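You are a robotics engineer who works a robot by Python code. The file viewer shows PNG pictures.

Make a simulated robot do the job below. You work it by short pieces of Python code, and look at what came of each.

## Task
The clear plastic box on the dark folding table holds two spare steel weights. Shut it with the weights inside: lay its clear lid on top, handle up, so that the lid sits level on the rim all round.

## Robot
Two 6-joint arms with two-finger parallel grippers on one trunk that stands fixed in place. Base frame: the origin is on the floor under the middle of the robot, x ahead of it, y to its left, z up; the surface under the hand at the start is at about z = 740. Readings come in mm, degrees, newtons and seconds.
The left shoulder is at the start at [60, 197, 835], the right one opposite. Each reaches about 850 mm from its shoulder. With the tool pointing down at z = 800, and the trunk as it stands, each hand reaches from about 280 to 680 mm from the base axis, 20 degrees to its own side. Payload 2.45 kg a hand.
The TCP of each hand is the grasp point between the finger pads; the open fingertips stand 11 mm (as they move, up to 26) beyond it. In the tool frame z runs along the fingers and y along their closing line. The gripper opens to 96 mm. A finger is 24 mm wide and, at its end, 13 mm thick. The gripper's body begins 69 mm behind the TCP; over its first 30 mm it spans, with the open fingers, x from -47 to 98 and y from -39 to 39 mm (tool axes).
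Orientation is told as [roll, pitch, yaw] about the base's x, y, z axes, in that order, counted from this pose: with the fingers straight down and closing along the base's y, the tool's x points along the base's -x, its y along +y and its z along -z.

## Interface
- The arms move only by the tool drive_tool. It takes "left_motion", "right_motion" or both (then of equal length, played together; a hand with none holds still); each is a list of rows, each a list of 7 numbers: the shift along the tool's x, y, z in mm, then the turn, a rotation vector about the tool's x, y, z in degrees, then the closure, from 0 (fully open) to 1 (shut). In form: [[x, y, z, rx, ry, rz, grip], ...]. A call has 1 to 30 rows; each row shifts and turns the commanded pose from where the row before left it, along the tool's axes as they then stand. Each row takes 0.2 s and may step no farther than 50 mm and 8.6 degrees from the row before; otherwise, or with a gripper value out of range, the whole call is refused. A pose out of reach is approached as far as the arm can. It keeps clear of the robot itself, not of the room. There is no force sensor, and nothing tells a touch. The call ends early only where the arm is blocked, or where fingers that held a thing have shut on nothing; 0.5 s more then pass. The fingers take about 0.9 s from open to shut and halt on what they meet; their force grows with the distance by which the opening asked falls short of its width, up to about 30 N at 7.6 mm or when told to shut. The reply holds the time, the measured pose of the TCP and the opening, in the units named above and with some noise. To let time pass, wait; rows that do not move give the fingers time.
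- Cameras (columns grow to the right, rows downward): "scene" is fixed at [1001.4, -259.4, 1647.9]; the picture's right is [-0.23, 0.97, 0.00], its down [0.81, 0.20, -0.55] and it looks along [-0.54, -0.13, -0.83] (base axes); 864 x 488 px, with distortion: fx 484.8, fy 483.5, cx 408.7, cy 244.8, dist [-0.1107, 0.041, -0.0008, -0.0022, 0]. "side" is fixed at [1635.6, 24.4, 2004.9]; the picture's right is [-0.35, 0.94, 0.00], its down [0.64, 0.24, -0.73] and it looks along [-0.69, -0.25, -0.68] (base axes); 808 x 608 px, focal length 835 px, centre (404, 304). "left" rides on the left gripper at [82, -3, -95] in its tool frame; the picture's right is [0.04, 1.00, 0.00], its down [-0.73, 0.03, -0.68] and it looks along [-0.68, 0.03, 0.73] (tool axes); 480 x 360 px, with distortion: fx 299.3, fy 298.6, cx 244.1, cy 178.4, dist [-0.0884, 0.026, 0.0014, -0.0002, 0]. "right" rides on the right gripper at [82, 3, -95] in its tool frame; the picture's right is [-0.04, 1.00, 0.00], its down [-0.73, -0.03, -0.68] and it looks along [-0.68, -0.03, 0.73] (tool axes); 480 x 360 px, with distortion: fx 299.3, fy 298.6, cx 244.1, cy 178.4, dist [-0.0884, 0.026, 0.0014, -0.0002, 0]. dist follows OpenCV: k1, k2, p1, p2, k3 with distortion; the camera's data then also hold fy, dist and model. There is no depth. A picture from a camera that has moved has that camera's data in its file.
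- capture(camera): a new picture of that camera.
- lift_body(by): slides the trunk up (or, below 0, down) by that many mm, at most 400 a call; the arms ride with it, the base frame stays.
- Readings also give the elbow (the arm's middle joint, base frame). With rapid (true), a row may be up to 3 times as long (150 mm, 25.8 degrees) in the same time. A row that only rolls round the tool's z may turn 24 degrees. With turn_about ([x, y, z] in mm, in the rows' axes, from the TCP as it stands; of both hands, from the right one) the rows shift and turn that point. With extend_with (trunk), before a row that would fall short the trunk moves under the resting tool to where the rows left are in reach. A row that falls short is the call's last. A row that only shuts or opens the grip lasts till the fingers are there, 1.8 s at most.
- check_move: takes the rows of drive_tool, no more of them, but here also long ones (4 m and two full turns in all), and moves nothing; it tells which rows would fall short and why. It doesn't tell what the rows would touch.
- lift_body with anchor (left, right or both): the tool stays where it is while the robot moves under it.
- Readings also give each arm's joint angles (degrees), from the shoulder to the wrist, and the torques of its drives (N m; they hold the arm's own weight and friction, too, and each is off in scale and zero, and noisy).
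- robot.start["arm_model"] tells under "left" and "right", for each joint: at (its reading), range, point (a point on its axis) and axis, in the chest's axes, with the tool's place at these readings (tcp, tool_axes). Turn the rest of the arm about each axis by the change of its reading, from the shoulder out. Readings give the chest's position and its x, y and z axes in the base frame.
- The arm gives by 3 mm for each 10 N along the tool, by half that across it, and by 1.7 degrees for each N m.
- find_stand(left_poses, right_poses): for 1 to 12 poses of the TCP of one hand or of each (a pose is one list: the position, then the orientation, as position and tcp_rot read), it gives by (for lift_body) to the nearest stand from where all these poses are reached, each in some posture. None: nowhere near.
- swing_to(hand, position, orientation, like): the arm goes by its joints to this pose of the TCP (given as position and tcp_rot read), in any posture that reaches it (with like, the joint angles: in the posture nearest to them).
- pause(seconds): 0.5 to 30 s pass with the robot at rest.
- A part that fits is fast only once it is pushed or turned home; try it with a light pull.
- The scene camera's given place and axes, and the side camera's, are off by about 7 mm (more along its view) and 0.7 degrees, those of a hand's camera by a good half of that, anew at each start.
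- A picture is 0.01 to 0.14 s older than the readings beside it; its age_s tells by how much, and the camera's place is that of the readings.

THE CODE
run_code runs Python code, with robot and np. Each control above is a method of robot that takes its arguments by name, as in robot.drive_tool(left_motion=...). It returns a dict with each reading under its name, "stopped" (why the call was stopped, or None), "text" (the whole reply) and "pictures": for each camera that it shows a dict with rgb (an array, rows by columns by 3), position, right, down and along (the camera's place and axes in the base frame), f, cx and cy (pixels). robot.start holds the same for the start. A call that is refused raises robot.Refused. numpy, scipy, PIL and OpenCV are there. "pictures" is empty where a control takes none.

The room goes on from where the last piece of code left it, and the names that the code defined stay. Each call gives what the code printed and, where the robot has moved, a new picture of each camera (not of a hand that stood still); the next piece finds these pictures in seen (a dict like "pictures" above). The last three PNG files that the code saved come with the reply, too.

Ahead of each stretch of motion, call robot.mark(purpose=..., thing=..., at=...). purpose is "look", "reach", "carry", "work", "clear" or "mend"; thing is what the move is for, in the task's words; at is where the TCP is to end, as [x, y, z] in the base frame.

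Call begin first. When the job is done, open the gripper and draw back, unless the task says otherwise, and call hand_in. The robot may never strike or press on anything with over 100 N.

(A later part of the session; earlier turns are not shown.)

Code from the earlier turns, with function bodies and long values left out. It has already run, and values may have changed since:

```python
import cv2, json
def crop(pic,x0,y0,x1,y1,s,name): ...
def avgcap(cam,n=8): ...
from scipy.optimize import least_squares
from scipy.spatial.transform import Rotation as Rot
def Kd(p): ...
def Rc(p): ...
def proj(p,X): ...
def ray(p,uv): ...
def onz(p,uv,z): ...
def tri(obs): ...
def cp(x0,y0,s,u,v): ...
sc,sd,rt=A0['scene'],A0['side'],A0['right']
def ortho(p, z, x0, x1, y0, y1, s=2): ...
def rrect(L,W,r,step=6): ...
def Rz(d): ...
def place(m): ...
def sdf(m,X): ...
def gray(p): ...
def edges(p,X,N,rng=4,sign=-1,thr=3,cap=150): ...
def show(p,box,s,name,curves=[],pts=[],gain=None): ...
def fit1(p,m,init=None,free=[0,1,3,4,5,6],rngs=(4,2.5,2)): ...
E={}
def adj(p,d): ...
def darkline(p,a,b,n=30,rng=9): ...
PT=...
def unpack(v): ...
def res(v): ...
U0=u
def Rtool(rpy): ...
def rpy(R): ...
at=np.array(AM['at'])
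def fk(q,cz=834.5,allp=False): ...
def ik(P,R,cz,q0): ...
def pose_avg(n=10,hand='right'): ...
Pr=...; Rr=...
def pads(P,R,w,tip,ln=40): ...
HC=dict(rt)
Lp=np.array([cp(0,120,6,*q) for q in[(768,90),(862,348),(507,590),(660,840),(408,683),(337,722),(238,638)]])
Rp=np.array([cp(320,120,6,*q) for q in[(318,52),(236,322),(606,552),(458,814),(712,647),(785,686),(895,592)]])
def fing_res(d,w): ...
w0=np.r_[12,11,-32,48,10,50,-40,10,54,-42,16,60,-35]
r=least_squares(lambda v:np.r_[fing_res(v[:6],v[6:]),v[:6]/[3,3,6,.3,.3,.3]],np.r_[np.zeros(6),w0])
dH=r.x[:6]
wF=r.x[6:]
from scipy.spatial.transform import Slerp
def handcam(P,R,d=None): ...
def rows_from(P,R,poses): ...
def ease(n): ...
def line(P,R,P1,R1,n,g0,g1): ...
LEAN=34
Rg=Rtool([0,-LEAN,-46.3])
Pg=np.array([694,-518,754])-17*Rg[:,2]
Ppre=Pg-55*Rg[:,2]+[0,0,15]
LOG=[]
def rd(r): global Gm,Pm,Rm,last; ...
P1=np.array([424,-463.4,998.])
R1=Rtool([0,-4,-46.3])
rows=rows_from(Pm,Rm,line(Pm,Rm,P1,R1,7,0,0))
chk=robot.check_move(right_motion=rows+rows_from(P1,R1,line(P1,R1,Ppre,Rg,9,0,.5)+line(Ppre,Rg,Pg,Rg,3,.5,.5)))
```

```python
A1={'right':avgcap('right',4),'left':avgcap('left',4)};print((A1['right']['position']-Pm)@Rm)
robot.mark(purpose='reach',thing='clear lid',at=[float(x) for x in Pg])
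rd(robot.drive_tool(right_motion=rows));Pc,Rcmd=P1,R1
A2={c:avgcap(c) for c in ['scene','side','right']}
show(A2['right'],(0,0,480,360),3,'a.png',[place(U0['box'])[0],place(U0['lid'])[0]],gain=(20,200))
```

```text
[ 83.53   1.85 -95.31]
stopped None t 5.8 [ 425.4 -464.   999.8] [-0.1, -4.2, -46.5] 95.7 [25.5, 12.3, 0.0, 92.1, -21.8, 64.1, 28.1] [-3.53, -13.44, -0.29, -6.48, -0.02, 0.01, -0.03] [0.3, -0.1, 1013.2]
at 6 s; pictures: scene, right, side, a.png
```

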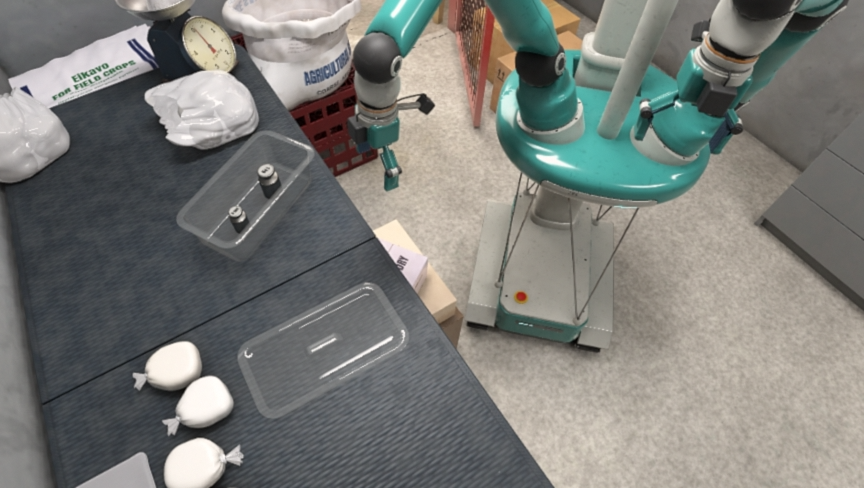

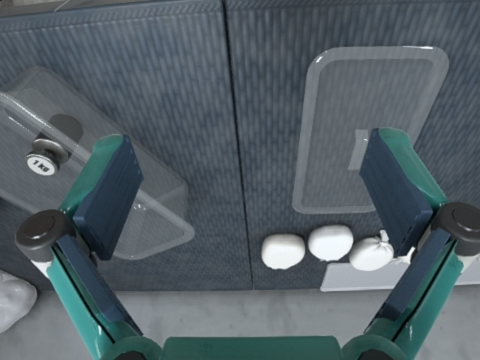

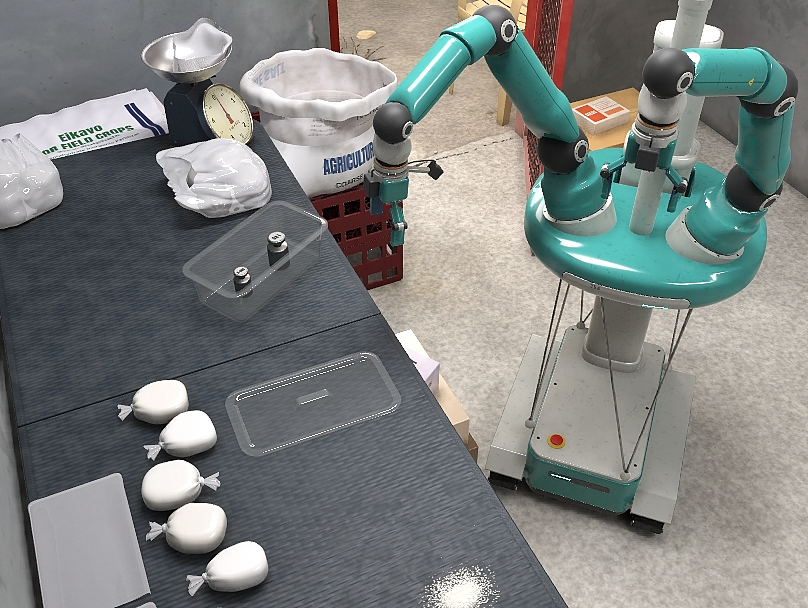

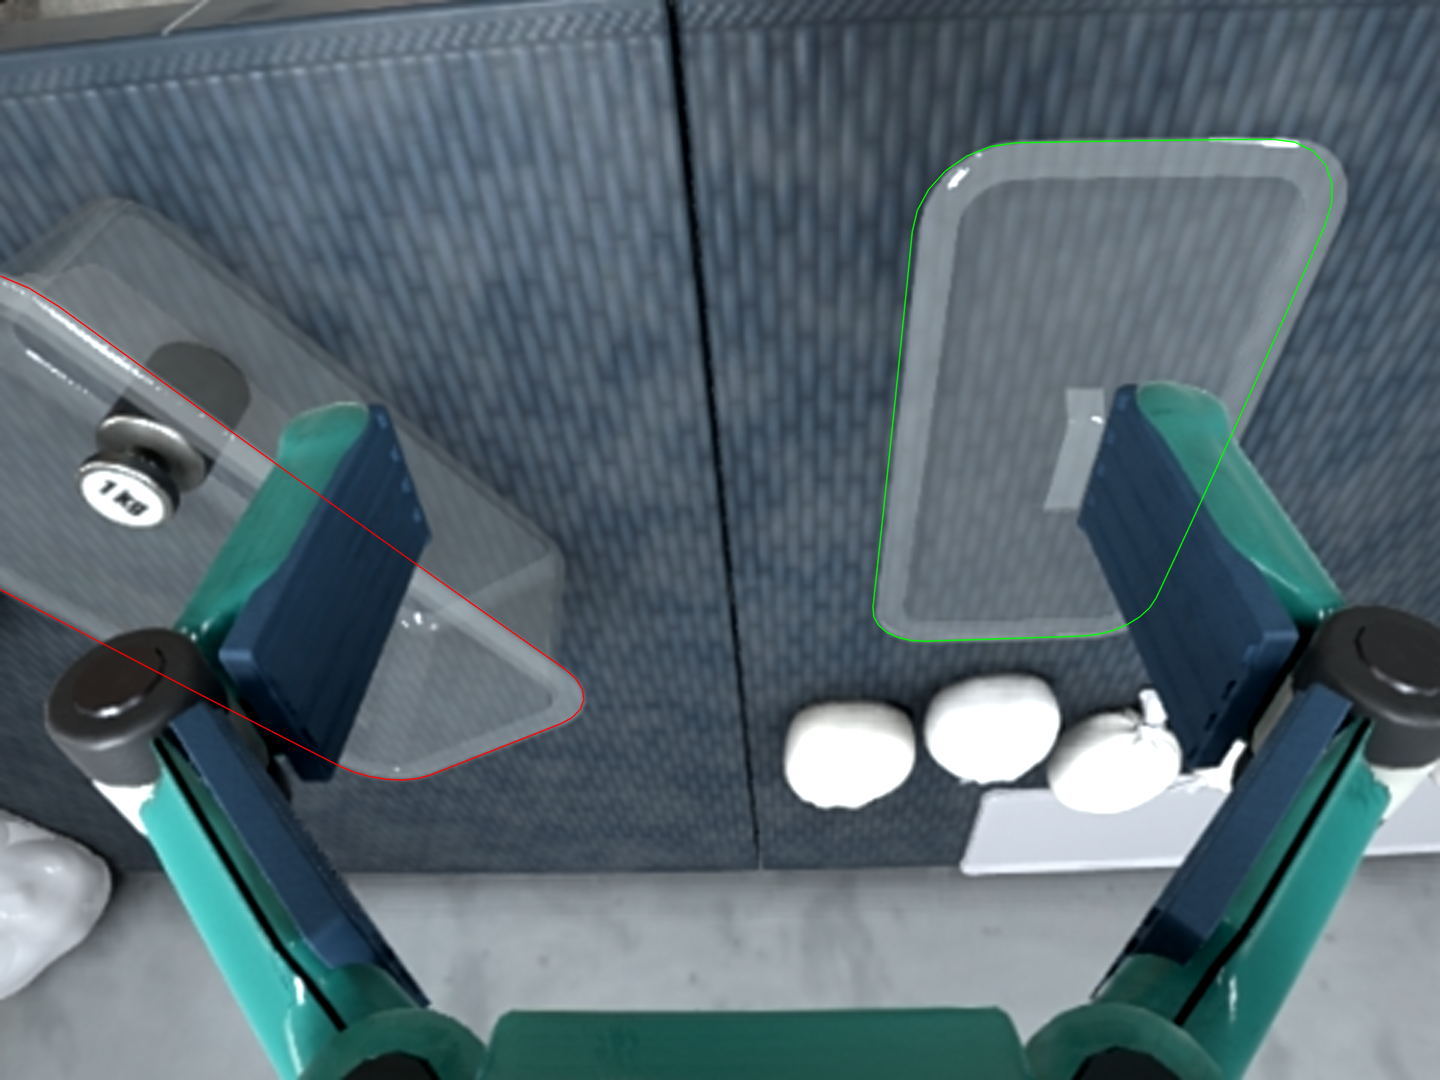

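```python
true_pos=adj(HC,dH)['position']
print(np.round(Rc(A1['right'])@Rtool(LOG[0]['right_tcp_rot']),4).tolist());print(np.round(Rc(A2['right'])@Rm,4).tolist(),(A2['right']['position']-Pm)@Rm)
Rn=Rot.from_matrix([Rc(rt)@Rr,Rc(A1['right'])@Rtool(LOG[0]['right_tcp_rot']),Rc(A2['right'])@Rm]).mean().as_matrix()
HC['position']=np.array([82.,3,-95]);HC['right'],HC['down'],HC['along']=Rn
dH[:3]=Rn@(true_pos-HC['position'])
def tcp_of(p):
    R=Rc(p).T@Rn;return p['position']-R@HC['position'],R
for p in[rt,A1['right'],A2['right']]:
    P,R=tcp_of(p);print(P,rpy(R))
mask_open=np.zeros((360,480),np.uint8)
cv2.fillPoly(mask_open,[np.array([(92,140),(110,131),(130,133),(145,178),(112,262),(100,265),(145,335),(340,333),(362,333),(400,258),(390,250),(357,175),(371,127),(392,125),(410,135),(448,200),(480,200),(480,360),(90,360),(14,240),(22,218),(58,206)])],1)
mask_open=cv2.dilate(mask_open,np.ones((7,7),np.uint8))
def unm(uv,mask): return uv[mask[np.clip(uv[:,1].round().astype(int),0,mask.shape[0]-1),np.clip(uv[:,0].round().astype(int),0,mask.shape[1]-1)]==0]
V={'scene':dict(p=sc,cam='scene'),'side':dict(p=sd,cam='side'),'r0':dict(p=rt,cam='right')}
for k,c in[('scene','scene'),('side','side'),('r0','right')]:
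    V[k]['e']={o:E[c,o] for o in['lid','box','seam']};V[k]['pt']={n:PT[n][c] for n in PT if c in PT[n]}
p=A2['right']
e={}
m,uv,s=fit1(p,U0['lid']);e['lid']=unm(uv,mask_open);print(m,s)
uv,_=edges(p,*place(U0['box']),rng=3);e['box']=unm(uv,mask_open)
a=np.array([660,U0['seam'][1],741])@Rz(U0['seam'][0]).T;b=np.array([1290,U0['seam'][1],741])@Rz(U0['seam'][0]).T
e['seam']=darkline(p,a,b)
V['r2']=dict(p=p,cam='right',e=e,pt={'w1':cp(0,0,3,124,496)})
def BA(U,verbose=True):
    names=sorted({n for v in V.values() for n in v['pt']})
    hv=[k for k in V if V[k]['cam']=='right']
    D={'scene':U['cam']['scene'],'side':U['cam']['side'],'right':U['cam']['right'],'w':U['w'],'lid':U['lid'],'box':U['box'],'seam':U['seam']}
    for n in names:
        D['pt_'+n]=U['pts'][n] if n in U['pts'] else tri([(adj(v['p'],U['cam'][v['cam']]),v['pt'][n]) for v in V.values() if n in v['pt']])[0]
    for k in hv:D['v_'+k]=np.zeros(6)
    ks=list(D);ix=np.cumsum([0]+[len(D[k]) for k in ks])
    un=lambda v:{k:v[ix[i]:ix[i+1]] for i,k in enumerate(ks)}
    def cams(d): return {k:(adj(adj(v['p'],d['right']),d['v_'+k]) if k in hv else adj(v['p'],d[v['cam']])) for k,v in V.items()}
    def f(x,rep=False):
        d=un(x);o={};C=cams(d)
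        for c in['scene','side','right']:o['prior'+c]=d[c]/(np.array([5,5,9,.5,.5,.5])*(.65 if c=='right' else 1))
        for k in hv:o['prior'+k]=d['v_'+k]/[.8,.8,.8,.12,.12,.12]
        o['fing']=fing_res(d['right'],d['w'])
        for k,v in V.items():
            p=C[k]
            for n,uv in v['e'].items():
                z=d[n][2]
                F=(lambda X:(X@Rz(d[n][0]))[:,1]-d[n][1]) if n=='seam' else (lambda X:sdf(d[n],X))
                s0=F(onz(p,uv,z));gx=(F(onz(p,uv+[.1,0],z))-s0)*10;gy=(F(onz(p,uv+[0,.1],z))-s0)*10
                g=np.hypot(gx,gy);o[k,n]=s0/g/(.8*v.get('sig',1))
            for n,uv in v['pt'].items():o[k,n]=(proj(p,d['pt_'+n])[0]-uv)/.6
            for i,(X,uv) in enumerate(v.get('abs',[])):o[k,'abs',i]=(proj(p,X)[0]-uv)/1.
        o['pr']=np.r_[(d['seam'][2]-740)/6,(d['lid'][4:6]-d['box'][4:6])/4]
        if rep: print({k:round(float(np.sqrt(np.mean(np.square(v)))),2) for k,v in o.items()})
        return np.concatenate(list(o.values()))
    r=least_squares(f,np.concatenate([D[k] for k in ks]),loss='soft_l1',x_scale='jac');d=un(r.x);sg=un(np.sqrt(np.diag(np.linalg.pinv(r.jac.T@r.jac))))
    if verbose:
        f(r.x,True)
        for k in ks:
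            if k!='w':print(k,d[k],'+-',sg[k])
    return dict(cam={c:d[c] for c in['scene','side','right']},w=d['w'],lid=d['lid'],box=d['box'],seam=d['seam'],pts={n:d['pt_'+n] for n in names},C=cams(d))
U=dict(U0);U['cam']=dict(U0['cam'],right=dH);U['w']=wF
U=BA(U)
show(U['C']['r2'],(0,0,480,360),3,'a.png',[place(U['box'])[0],place(U['lid'])[0]],list(e.values()),gain=(20,200))
show(adj(A2['side'],U['cam']['side']),(350,140,460,260),8,'b.png',pads(*tcp_of(A2['right']),96,11,43))
show(adj(A2['scene'],U['cam']['scene']),(335,80,445,200),8,'c.png',pads(*tcp_of(A2['right']),96,11,43))
```

```text
[[-0.0411, 0.9992, 0.0018], [-0.7317, -0.0289, -0.681], [-0.6804, -0.0293, 0.7322]]
[[-0.0415, 0.9991, 0.0005], [-0.7333, -0.0301, -0.6793], [-0.6787, -0.0286, 0.7339]] [ 82.37   0.96 -96.59]
[ 343.31 -453.22 1055.33] [0.03 0.12 0.08]
[ 342.5  -454.92 1054.23] [-0.06  0.12  0.12]
[ 423.55 -464.96 1001.27] [ -0.08  -4.14 -46.5 ]
[ 694.89 -514.33  745.86  -46.45  327.67  179.42   37.02] 0.2598528439383042
{'priorscene': 0.61, 'priorside': 0.52, 'priorright': 1.03, 'priorr0': 0.58, 'priorr2': 0.48, 'fing': 1.06, ('scene', 'lid'): 0.27, ('scene', 'box'): 0.18, ('scene', 'seam'): 0.18, ('scene', 'w1'): 0.34, ('scene', 'w2'): 0.03, ('scene', 'h'): 0.44, ('side', 'lid'): 0.16, ('side', 'box'): 0.14, ('side', 'seam'): 1.65, ('side', 'w1'): 0.32, ('side', 'w2'): 0.03, ('side', 'h'): 0.88, ('r0', 'lid'): 0.17, ('r0', 'box'): 0.19, ('r0', 'seam'): 0.11, ('r0', 'h'): 1.42, ('r2', 'lid'): 0.16, ('r2', 'box'): 0.52, ('r2', 'seam'): 0.21, ('r2', 'w1'): 0.33, 'pr': 0.19}
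scene [-0.03 -3.21 -2.7  -0.08 -0.4   0.52] +- [3.29 3.26 5.28 0.16 0.19 0.16]
side [ 0.42  2.2   9.87 -0.21 -0.13  0.02] +- [3.86 3.82 9.79 0.12 0.13 0.14]
right [-1.74 -2.15 10.47 -0.22 -0.01 -0.45] +- [0.4  0.6  1.61 0.12 0.17 0.07]
lid [ 692.51 -518.57  743.    -46.08  323.68  175.51   36.47] +- [2.35 1.53 2.45 0.17 1.93 1.04 0.66]
box [ 400.98 -781.69  836.98  -14.42  323.84  176.09   36.46] +- [1.64 2.35 2.11 0.18 1.93 1.14 0.95]
seam [-45.02 -54.3  738.25] +- [0.18 2.09 2.51]
pt_h [ 691.58 -518.18  754.67] +- [2.51 1.87 2.68]
pt_w1 [ 343.62 -764.97  823.63] +- [1.73 2.78 2.64]
pt_w2 [ 459.03 -796.07  805.88] +- [5.94 5.32 7.39]
v_r0 [-0.9   0.18 -0.33 -0.05 -0.01  0.06] +- [1.12 0.72 0.75 0.11 0.1  0.1 ]
v_r2 [ 0.66 -0.55 -0.05 -0.05  0.02 -0.01] +- [0.95 0.83 0.7  0.11 0.1  0.08]
at 6 s; pictures: a.png, b.png, c.png
```

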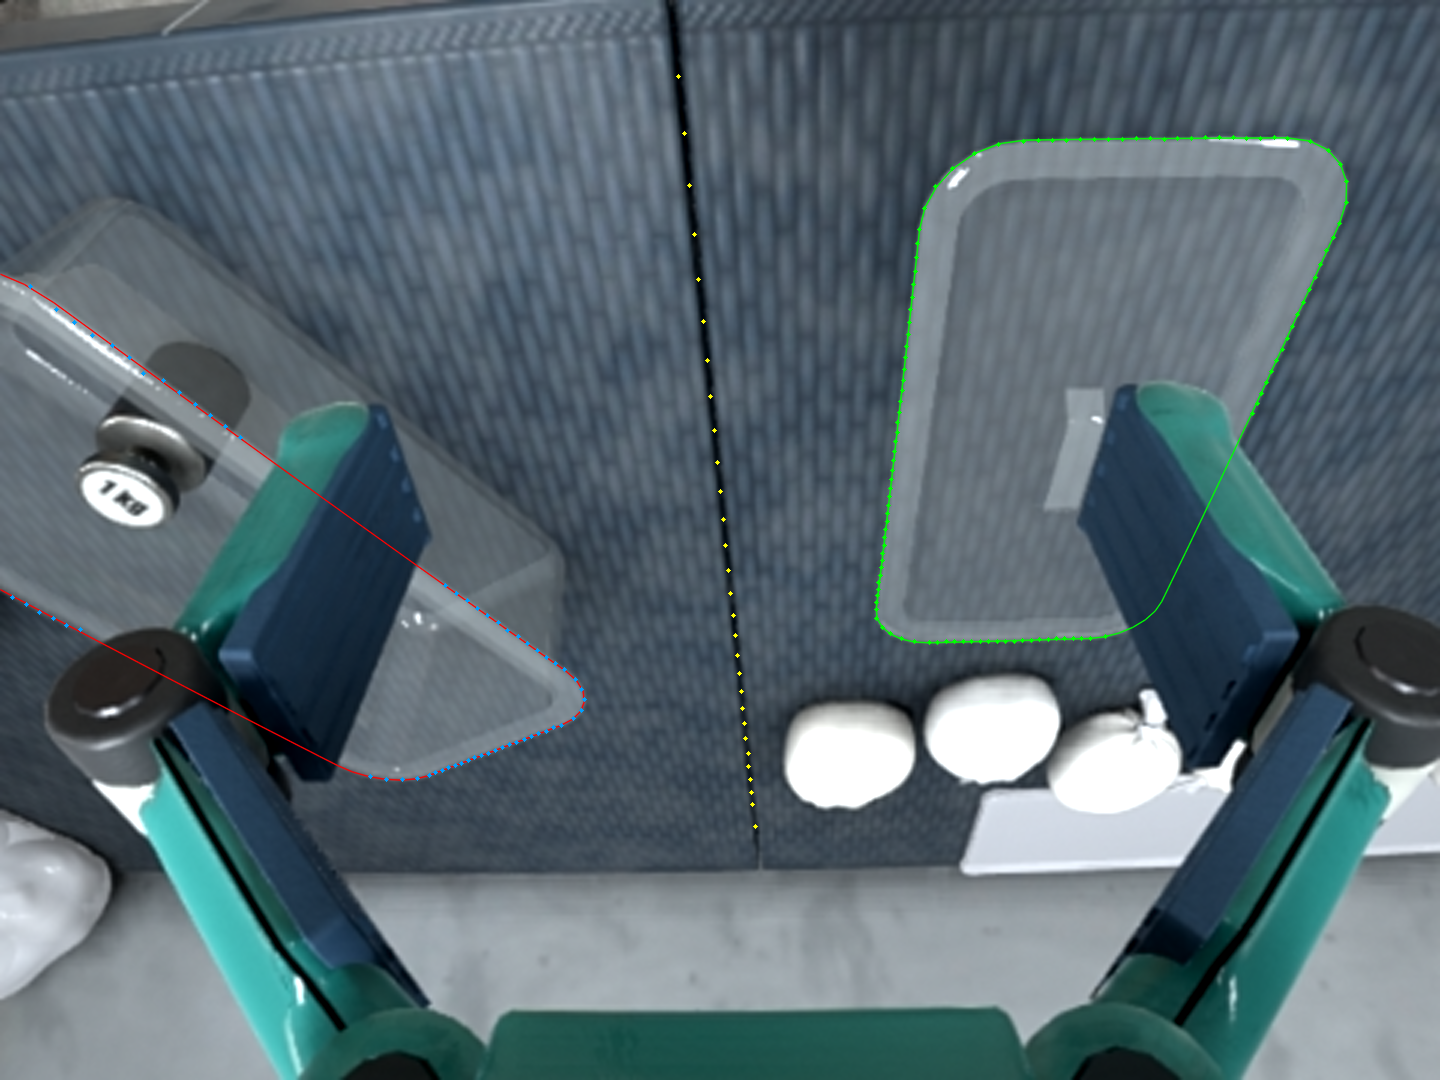

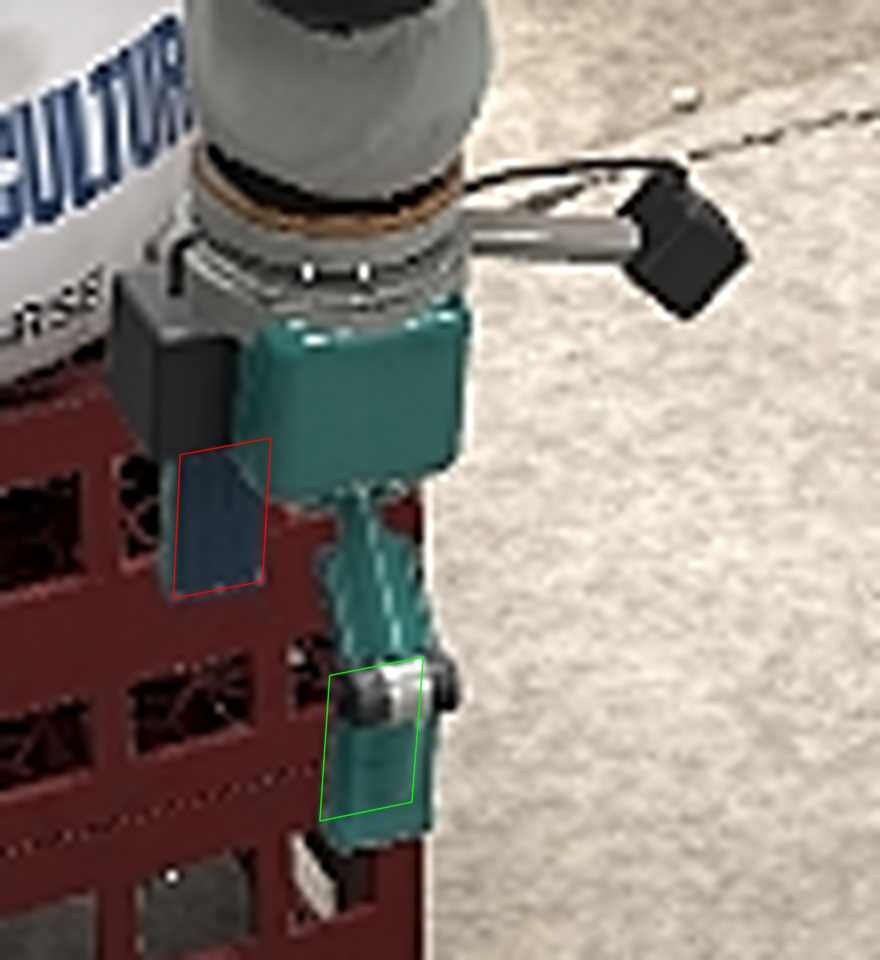

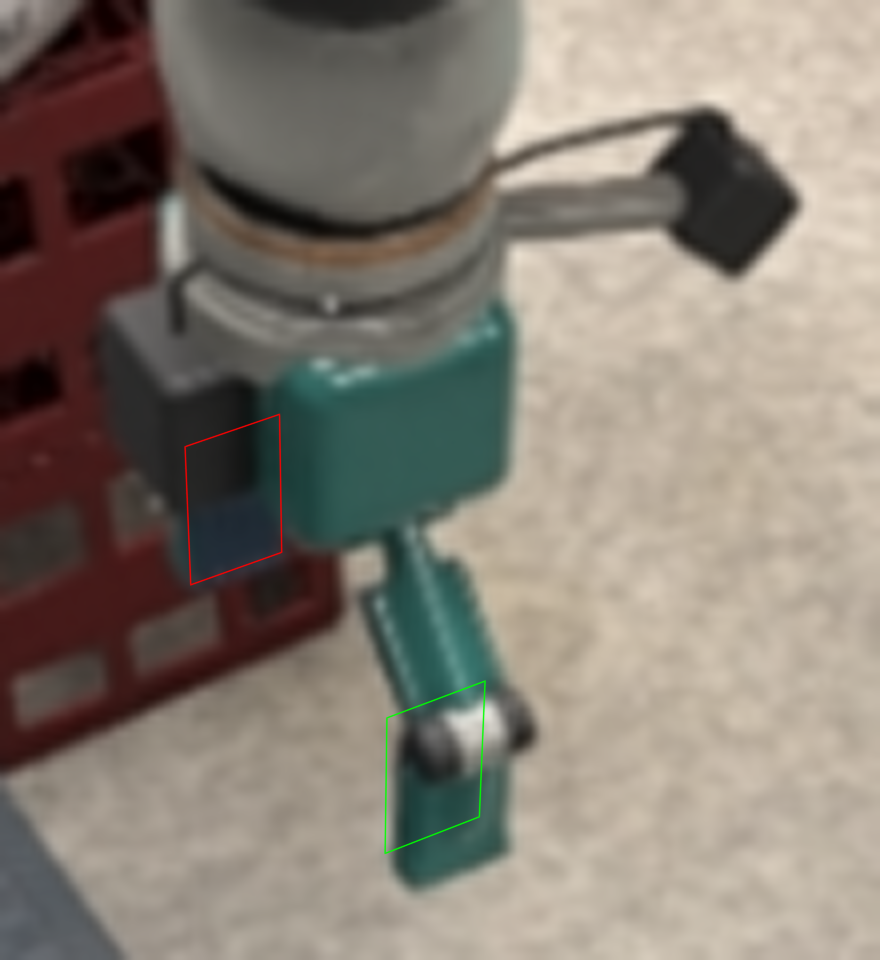

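```python
Pc=np.array([424.2,-464.3,1000.2]);Rcmd=Rtool([-.05,-4.17,-46.47])
Rg=Rtool([0,-LEAN,-46.1]);Pg=np.array([692.3,-518.4,756])-17*Rg[:,2]
Ppre=Pg-30*Rg[:,2]+[0,0,20];print(Pg,Ppre)
rows=rows_from(Pc,Rcmd,line(Pc,Rcmd,Ppre,Rg,10,0,.52))
robot.mark(purpose='reach',thing='clear lid',at=[float(x) for x in Pg])
rd(robot.drive_tool(right_motion=rows));Pc,Rcmd=Ppre,Rg
A3={c:avgcap(c) for c in ['scene','side','right']}
P,R=tcp_of(A3['right']);print(P,rpy(R))
show(adj(A3['right'],U['cam']['right']),(0,0,480,360),3,'a.png',[place(U['box'])[0],place(U['lid'])[0]]+pads(P,R,Gm,25,43),gain=(20,200))
```

```text
[ 685.71 -511.55  770.09] [ 674.08 -499.46  814.96]
stopped None t 8.3 [ 673.4 -498.3  815.1] [0.2, -33.9, -46.2] 45.6 [21.2, 55.7, 0.0, 62.0, -58.6, 33.8, 62.7] [-5.9, -20.75, -0.32, -6.28, -0.5, -0.44, 0.02] [0.5, -0.2, 1013.2]
[ 674.47 -499.1   814.82] [  0.11 -33.87 -45.99]
at 9 s; pictures: scene, right, side, a.png
```

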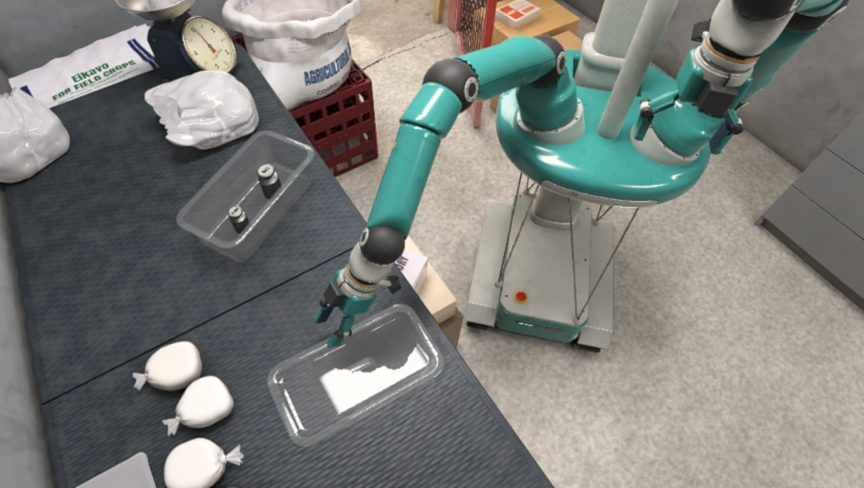

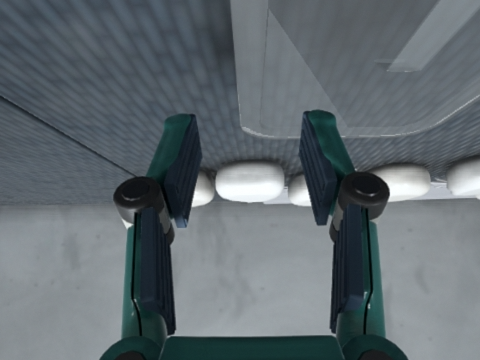

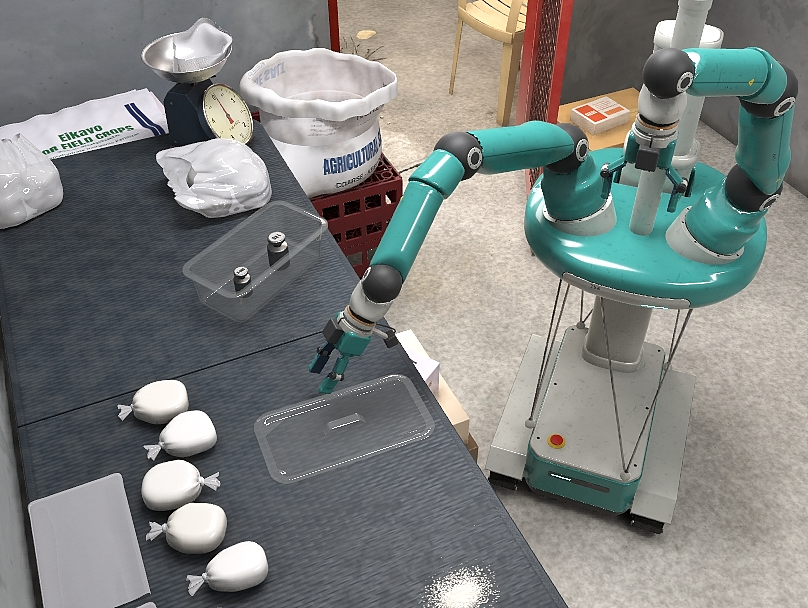

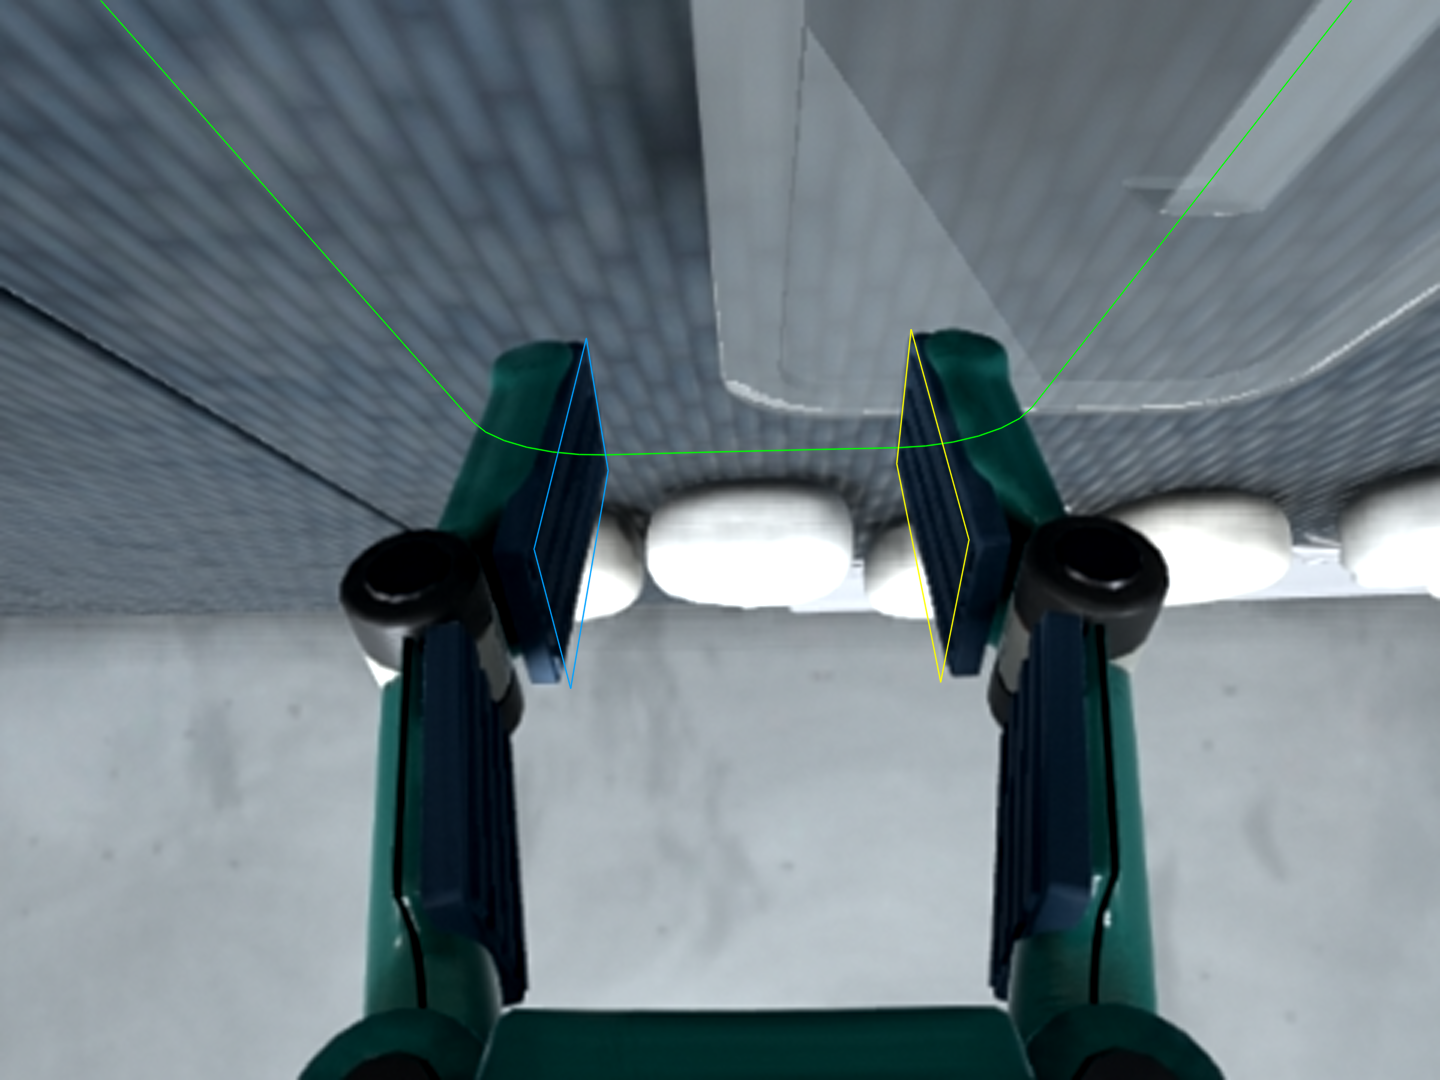

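```python
B={c:adj(avgcap(c),U['cam'][c]) for c in ['scene','side','right']}
for c in B: print(c,'change since last',np.abs(B[c]['rgbf']-A3[c]['rgbf']).mean())
ctr=onz(B['side'],[(345,429)],743)[0];print(ctr)
for n,c,box in zip('ab',['scene','side'],[(255,285,455,455),(240,355,450,495)]):
    m,uv,s=fit1(B[c],[ctr[0],ctr[1],743,-46,*U['lid'][4:]],free=[0,1,3],rngs=(7,4,2,1.5));print(c,m,len(uv),s)
    show(B[c],box,6,n+'.png',[place(m)[0]],[uv],gain=(40,170));lid2=m
    m,uv,s=fit1(B[c],U['box'],free=[0,1,3],rngs=(2,1.5));print(' box',m,len(uv),s)
show(B['right'],(0,0,480,360),3,'c.png',[place(lid2)[0]],gain=(20,200))
```

```text
scene change since last 0.4287467
side change since last 0.30546764
right change since last 4.67368
[ 735.85 -431.45  743.  ]
scene [ 726.11 -440.57  743.    -46.88  323.68  175.51   36.47] 134 0.5093920492490651
 box [ 401.01 -781.69  836.98  -14.41  323.84  176.09   36.46] 140 0.4034821881459227
side [ 727.6  -437.19  743.    -47.07  323.68  175.51   36.47] 137 0.3642642595144311
 box [ 401.06 -781.65  836.98  -14.35  323.84  176.09   36.46] 130 0.32015354226309534
at 9 s; pictures: a.png, b.png, c.png
```

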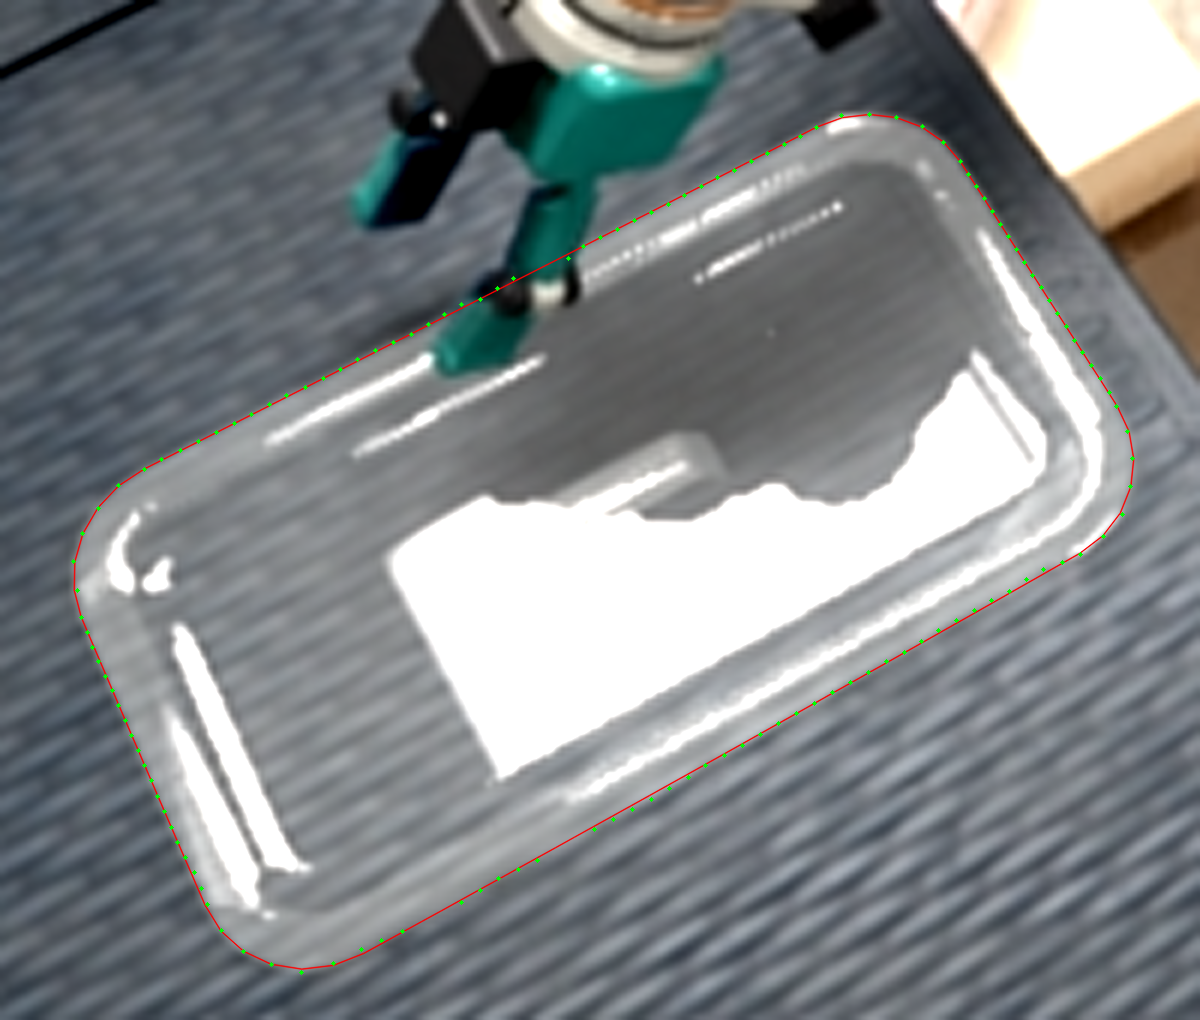

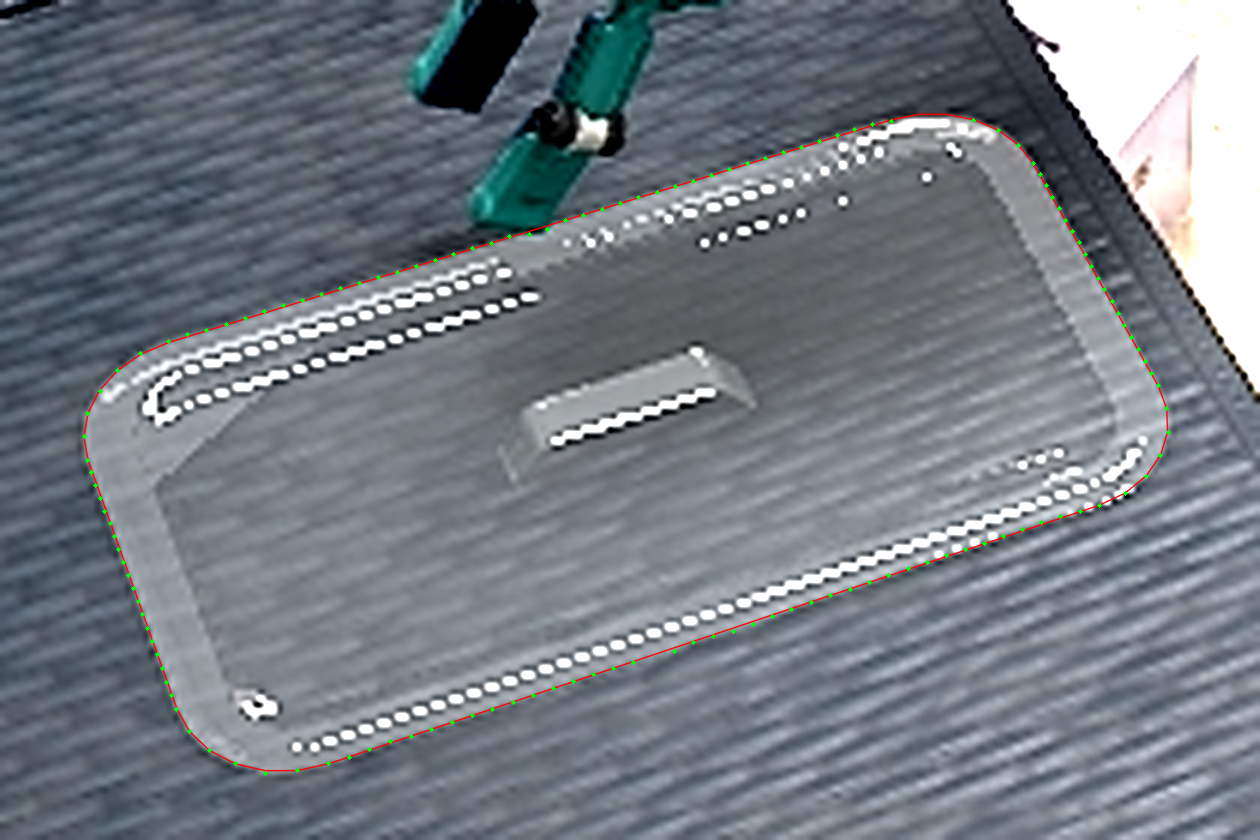

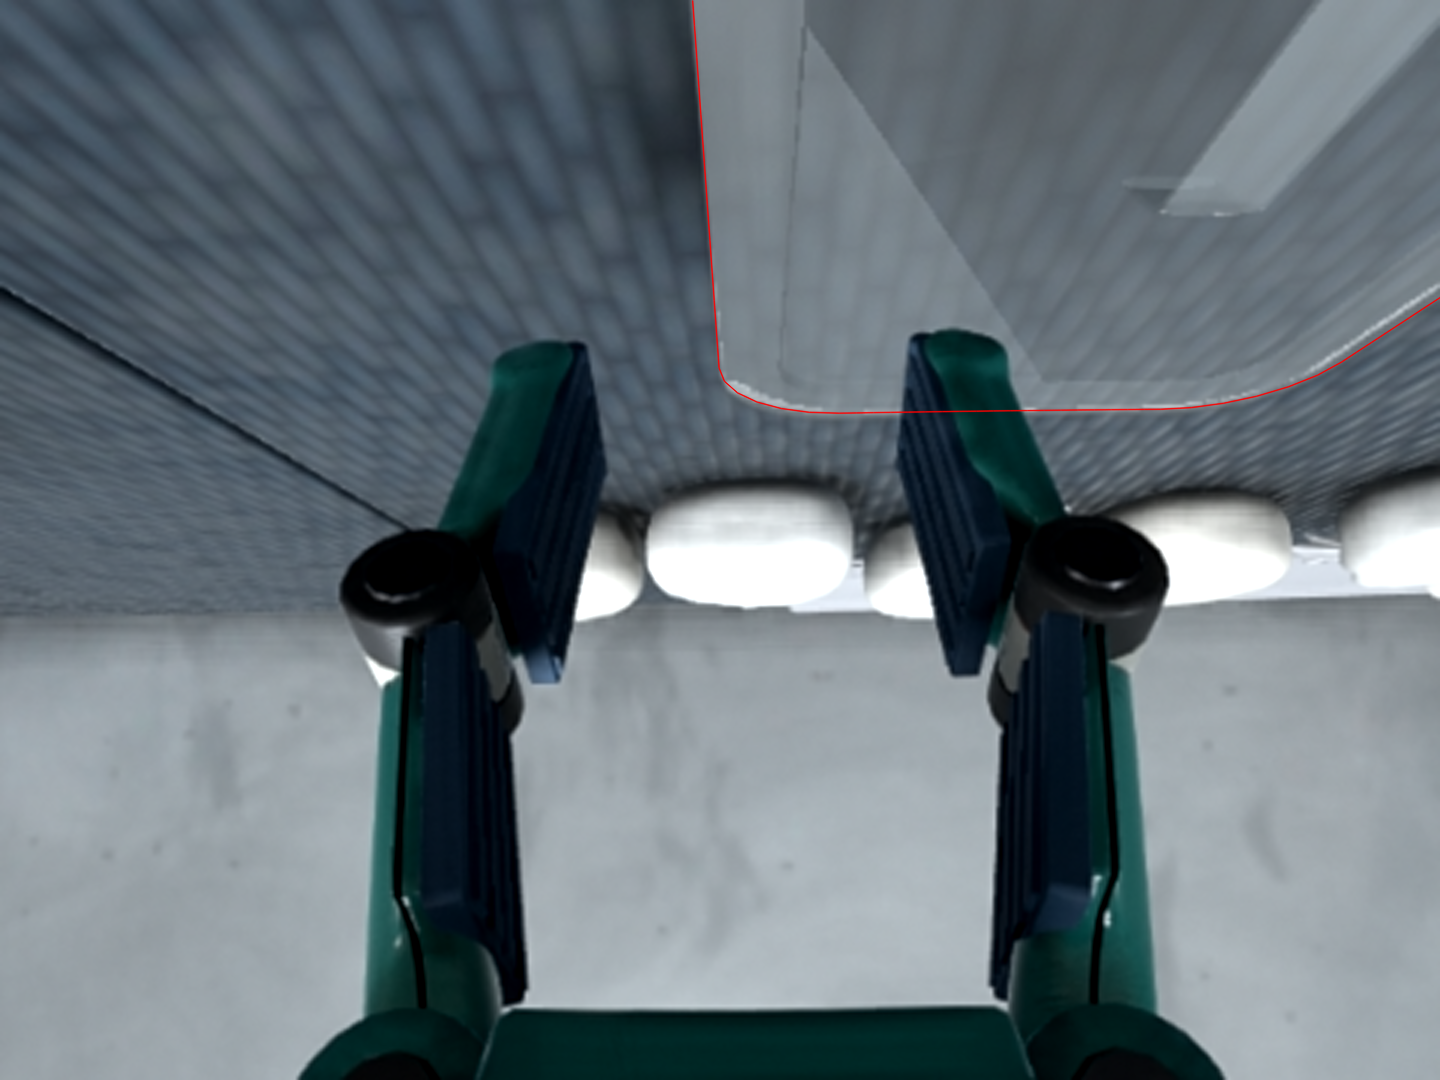

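```python
show(rt,(198,178,246,222),20,'a.png',gain=(70,160))
show(A2['right'],(338,120,382,178),16,'b.png',gain=(70,160))
show(A3['right'],(360,0,480,85),10,'c.png',gain=(70,170))
for lean in[34,36,38]:
    R=Rtool([0,-lean,-47]);P=np.array([727,-438,756])-17*R[:,2];Rb=Rtool([0,-lean,-14.4]);Pb=np.array([401,-782,850])-17*Rb[:,2]
    ps=[(P+[0,0,25],R,.52),(P,R,.52),(P+[-40,0,100],R,1),(Pb+[0,0,40],Rb,1),(Pb,Rb,1)]
    print(lean,robot.check_move(right_motion=rows_from(Pc,Rcmd,ps))['text'],[ik(p,r,1013.2,last['right_joint angles'])[0][3].round() for p,r,g in ps])
```

```text
34 every row is in reach [np.float64(48.0), np.float64(47.0), np.float64(67.0), np.float64(48.0), np.float64(50.0)]
36 every row is in reach [np.float64(52.0), np.float64(50.0), np.float64(70.0), np.float64(51.0), np.float64(53.0)]
38 every row is in reach [np.float64(54.0), np.float64(53.0), np.float64(72.0), np.float64(53.0), np.float64(55.0)]
at 9 s; pictures: scene, side, a.png, b.png, c.png
```

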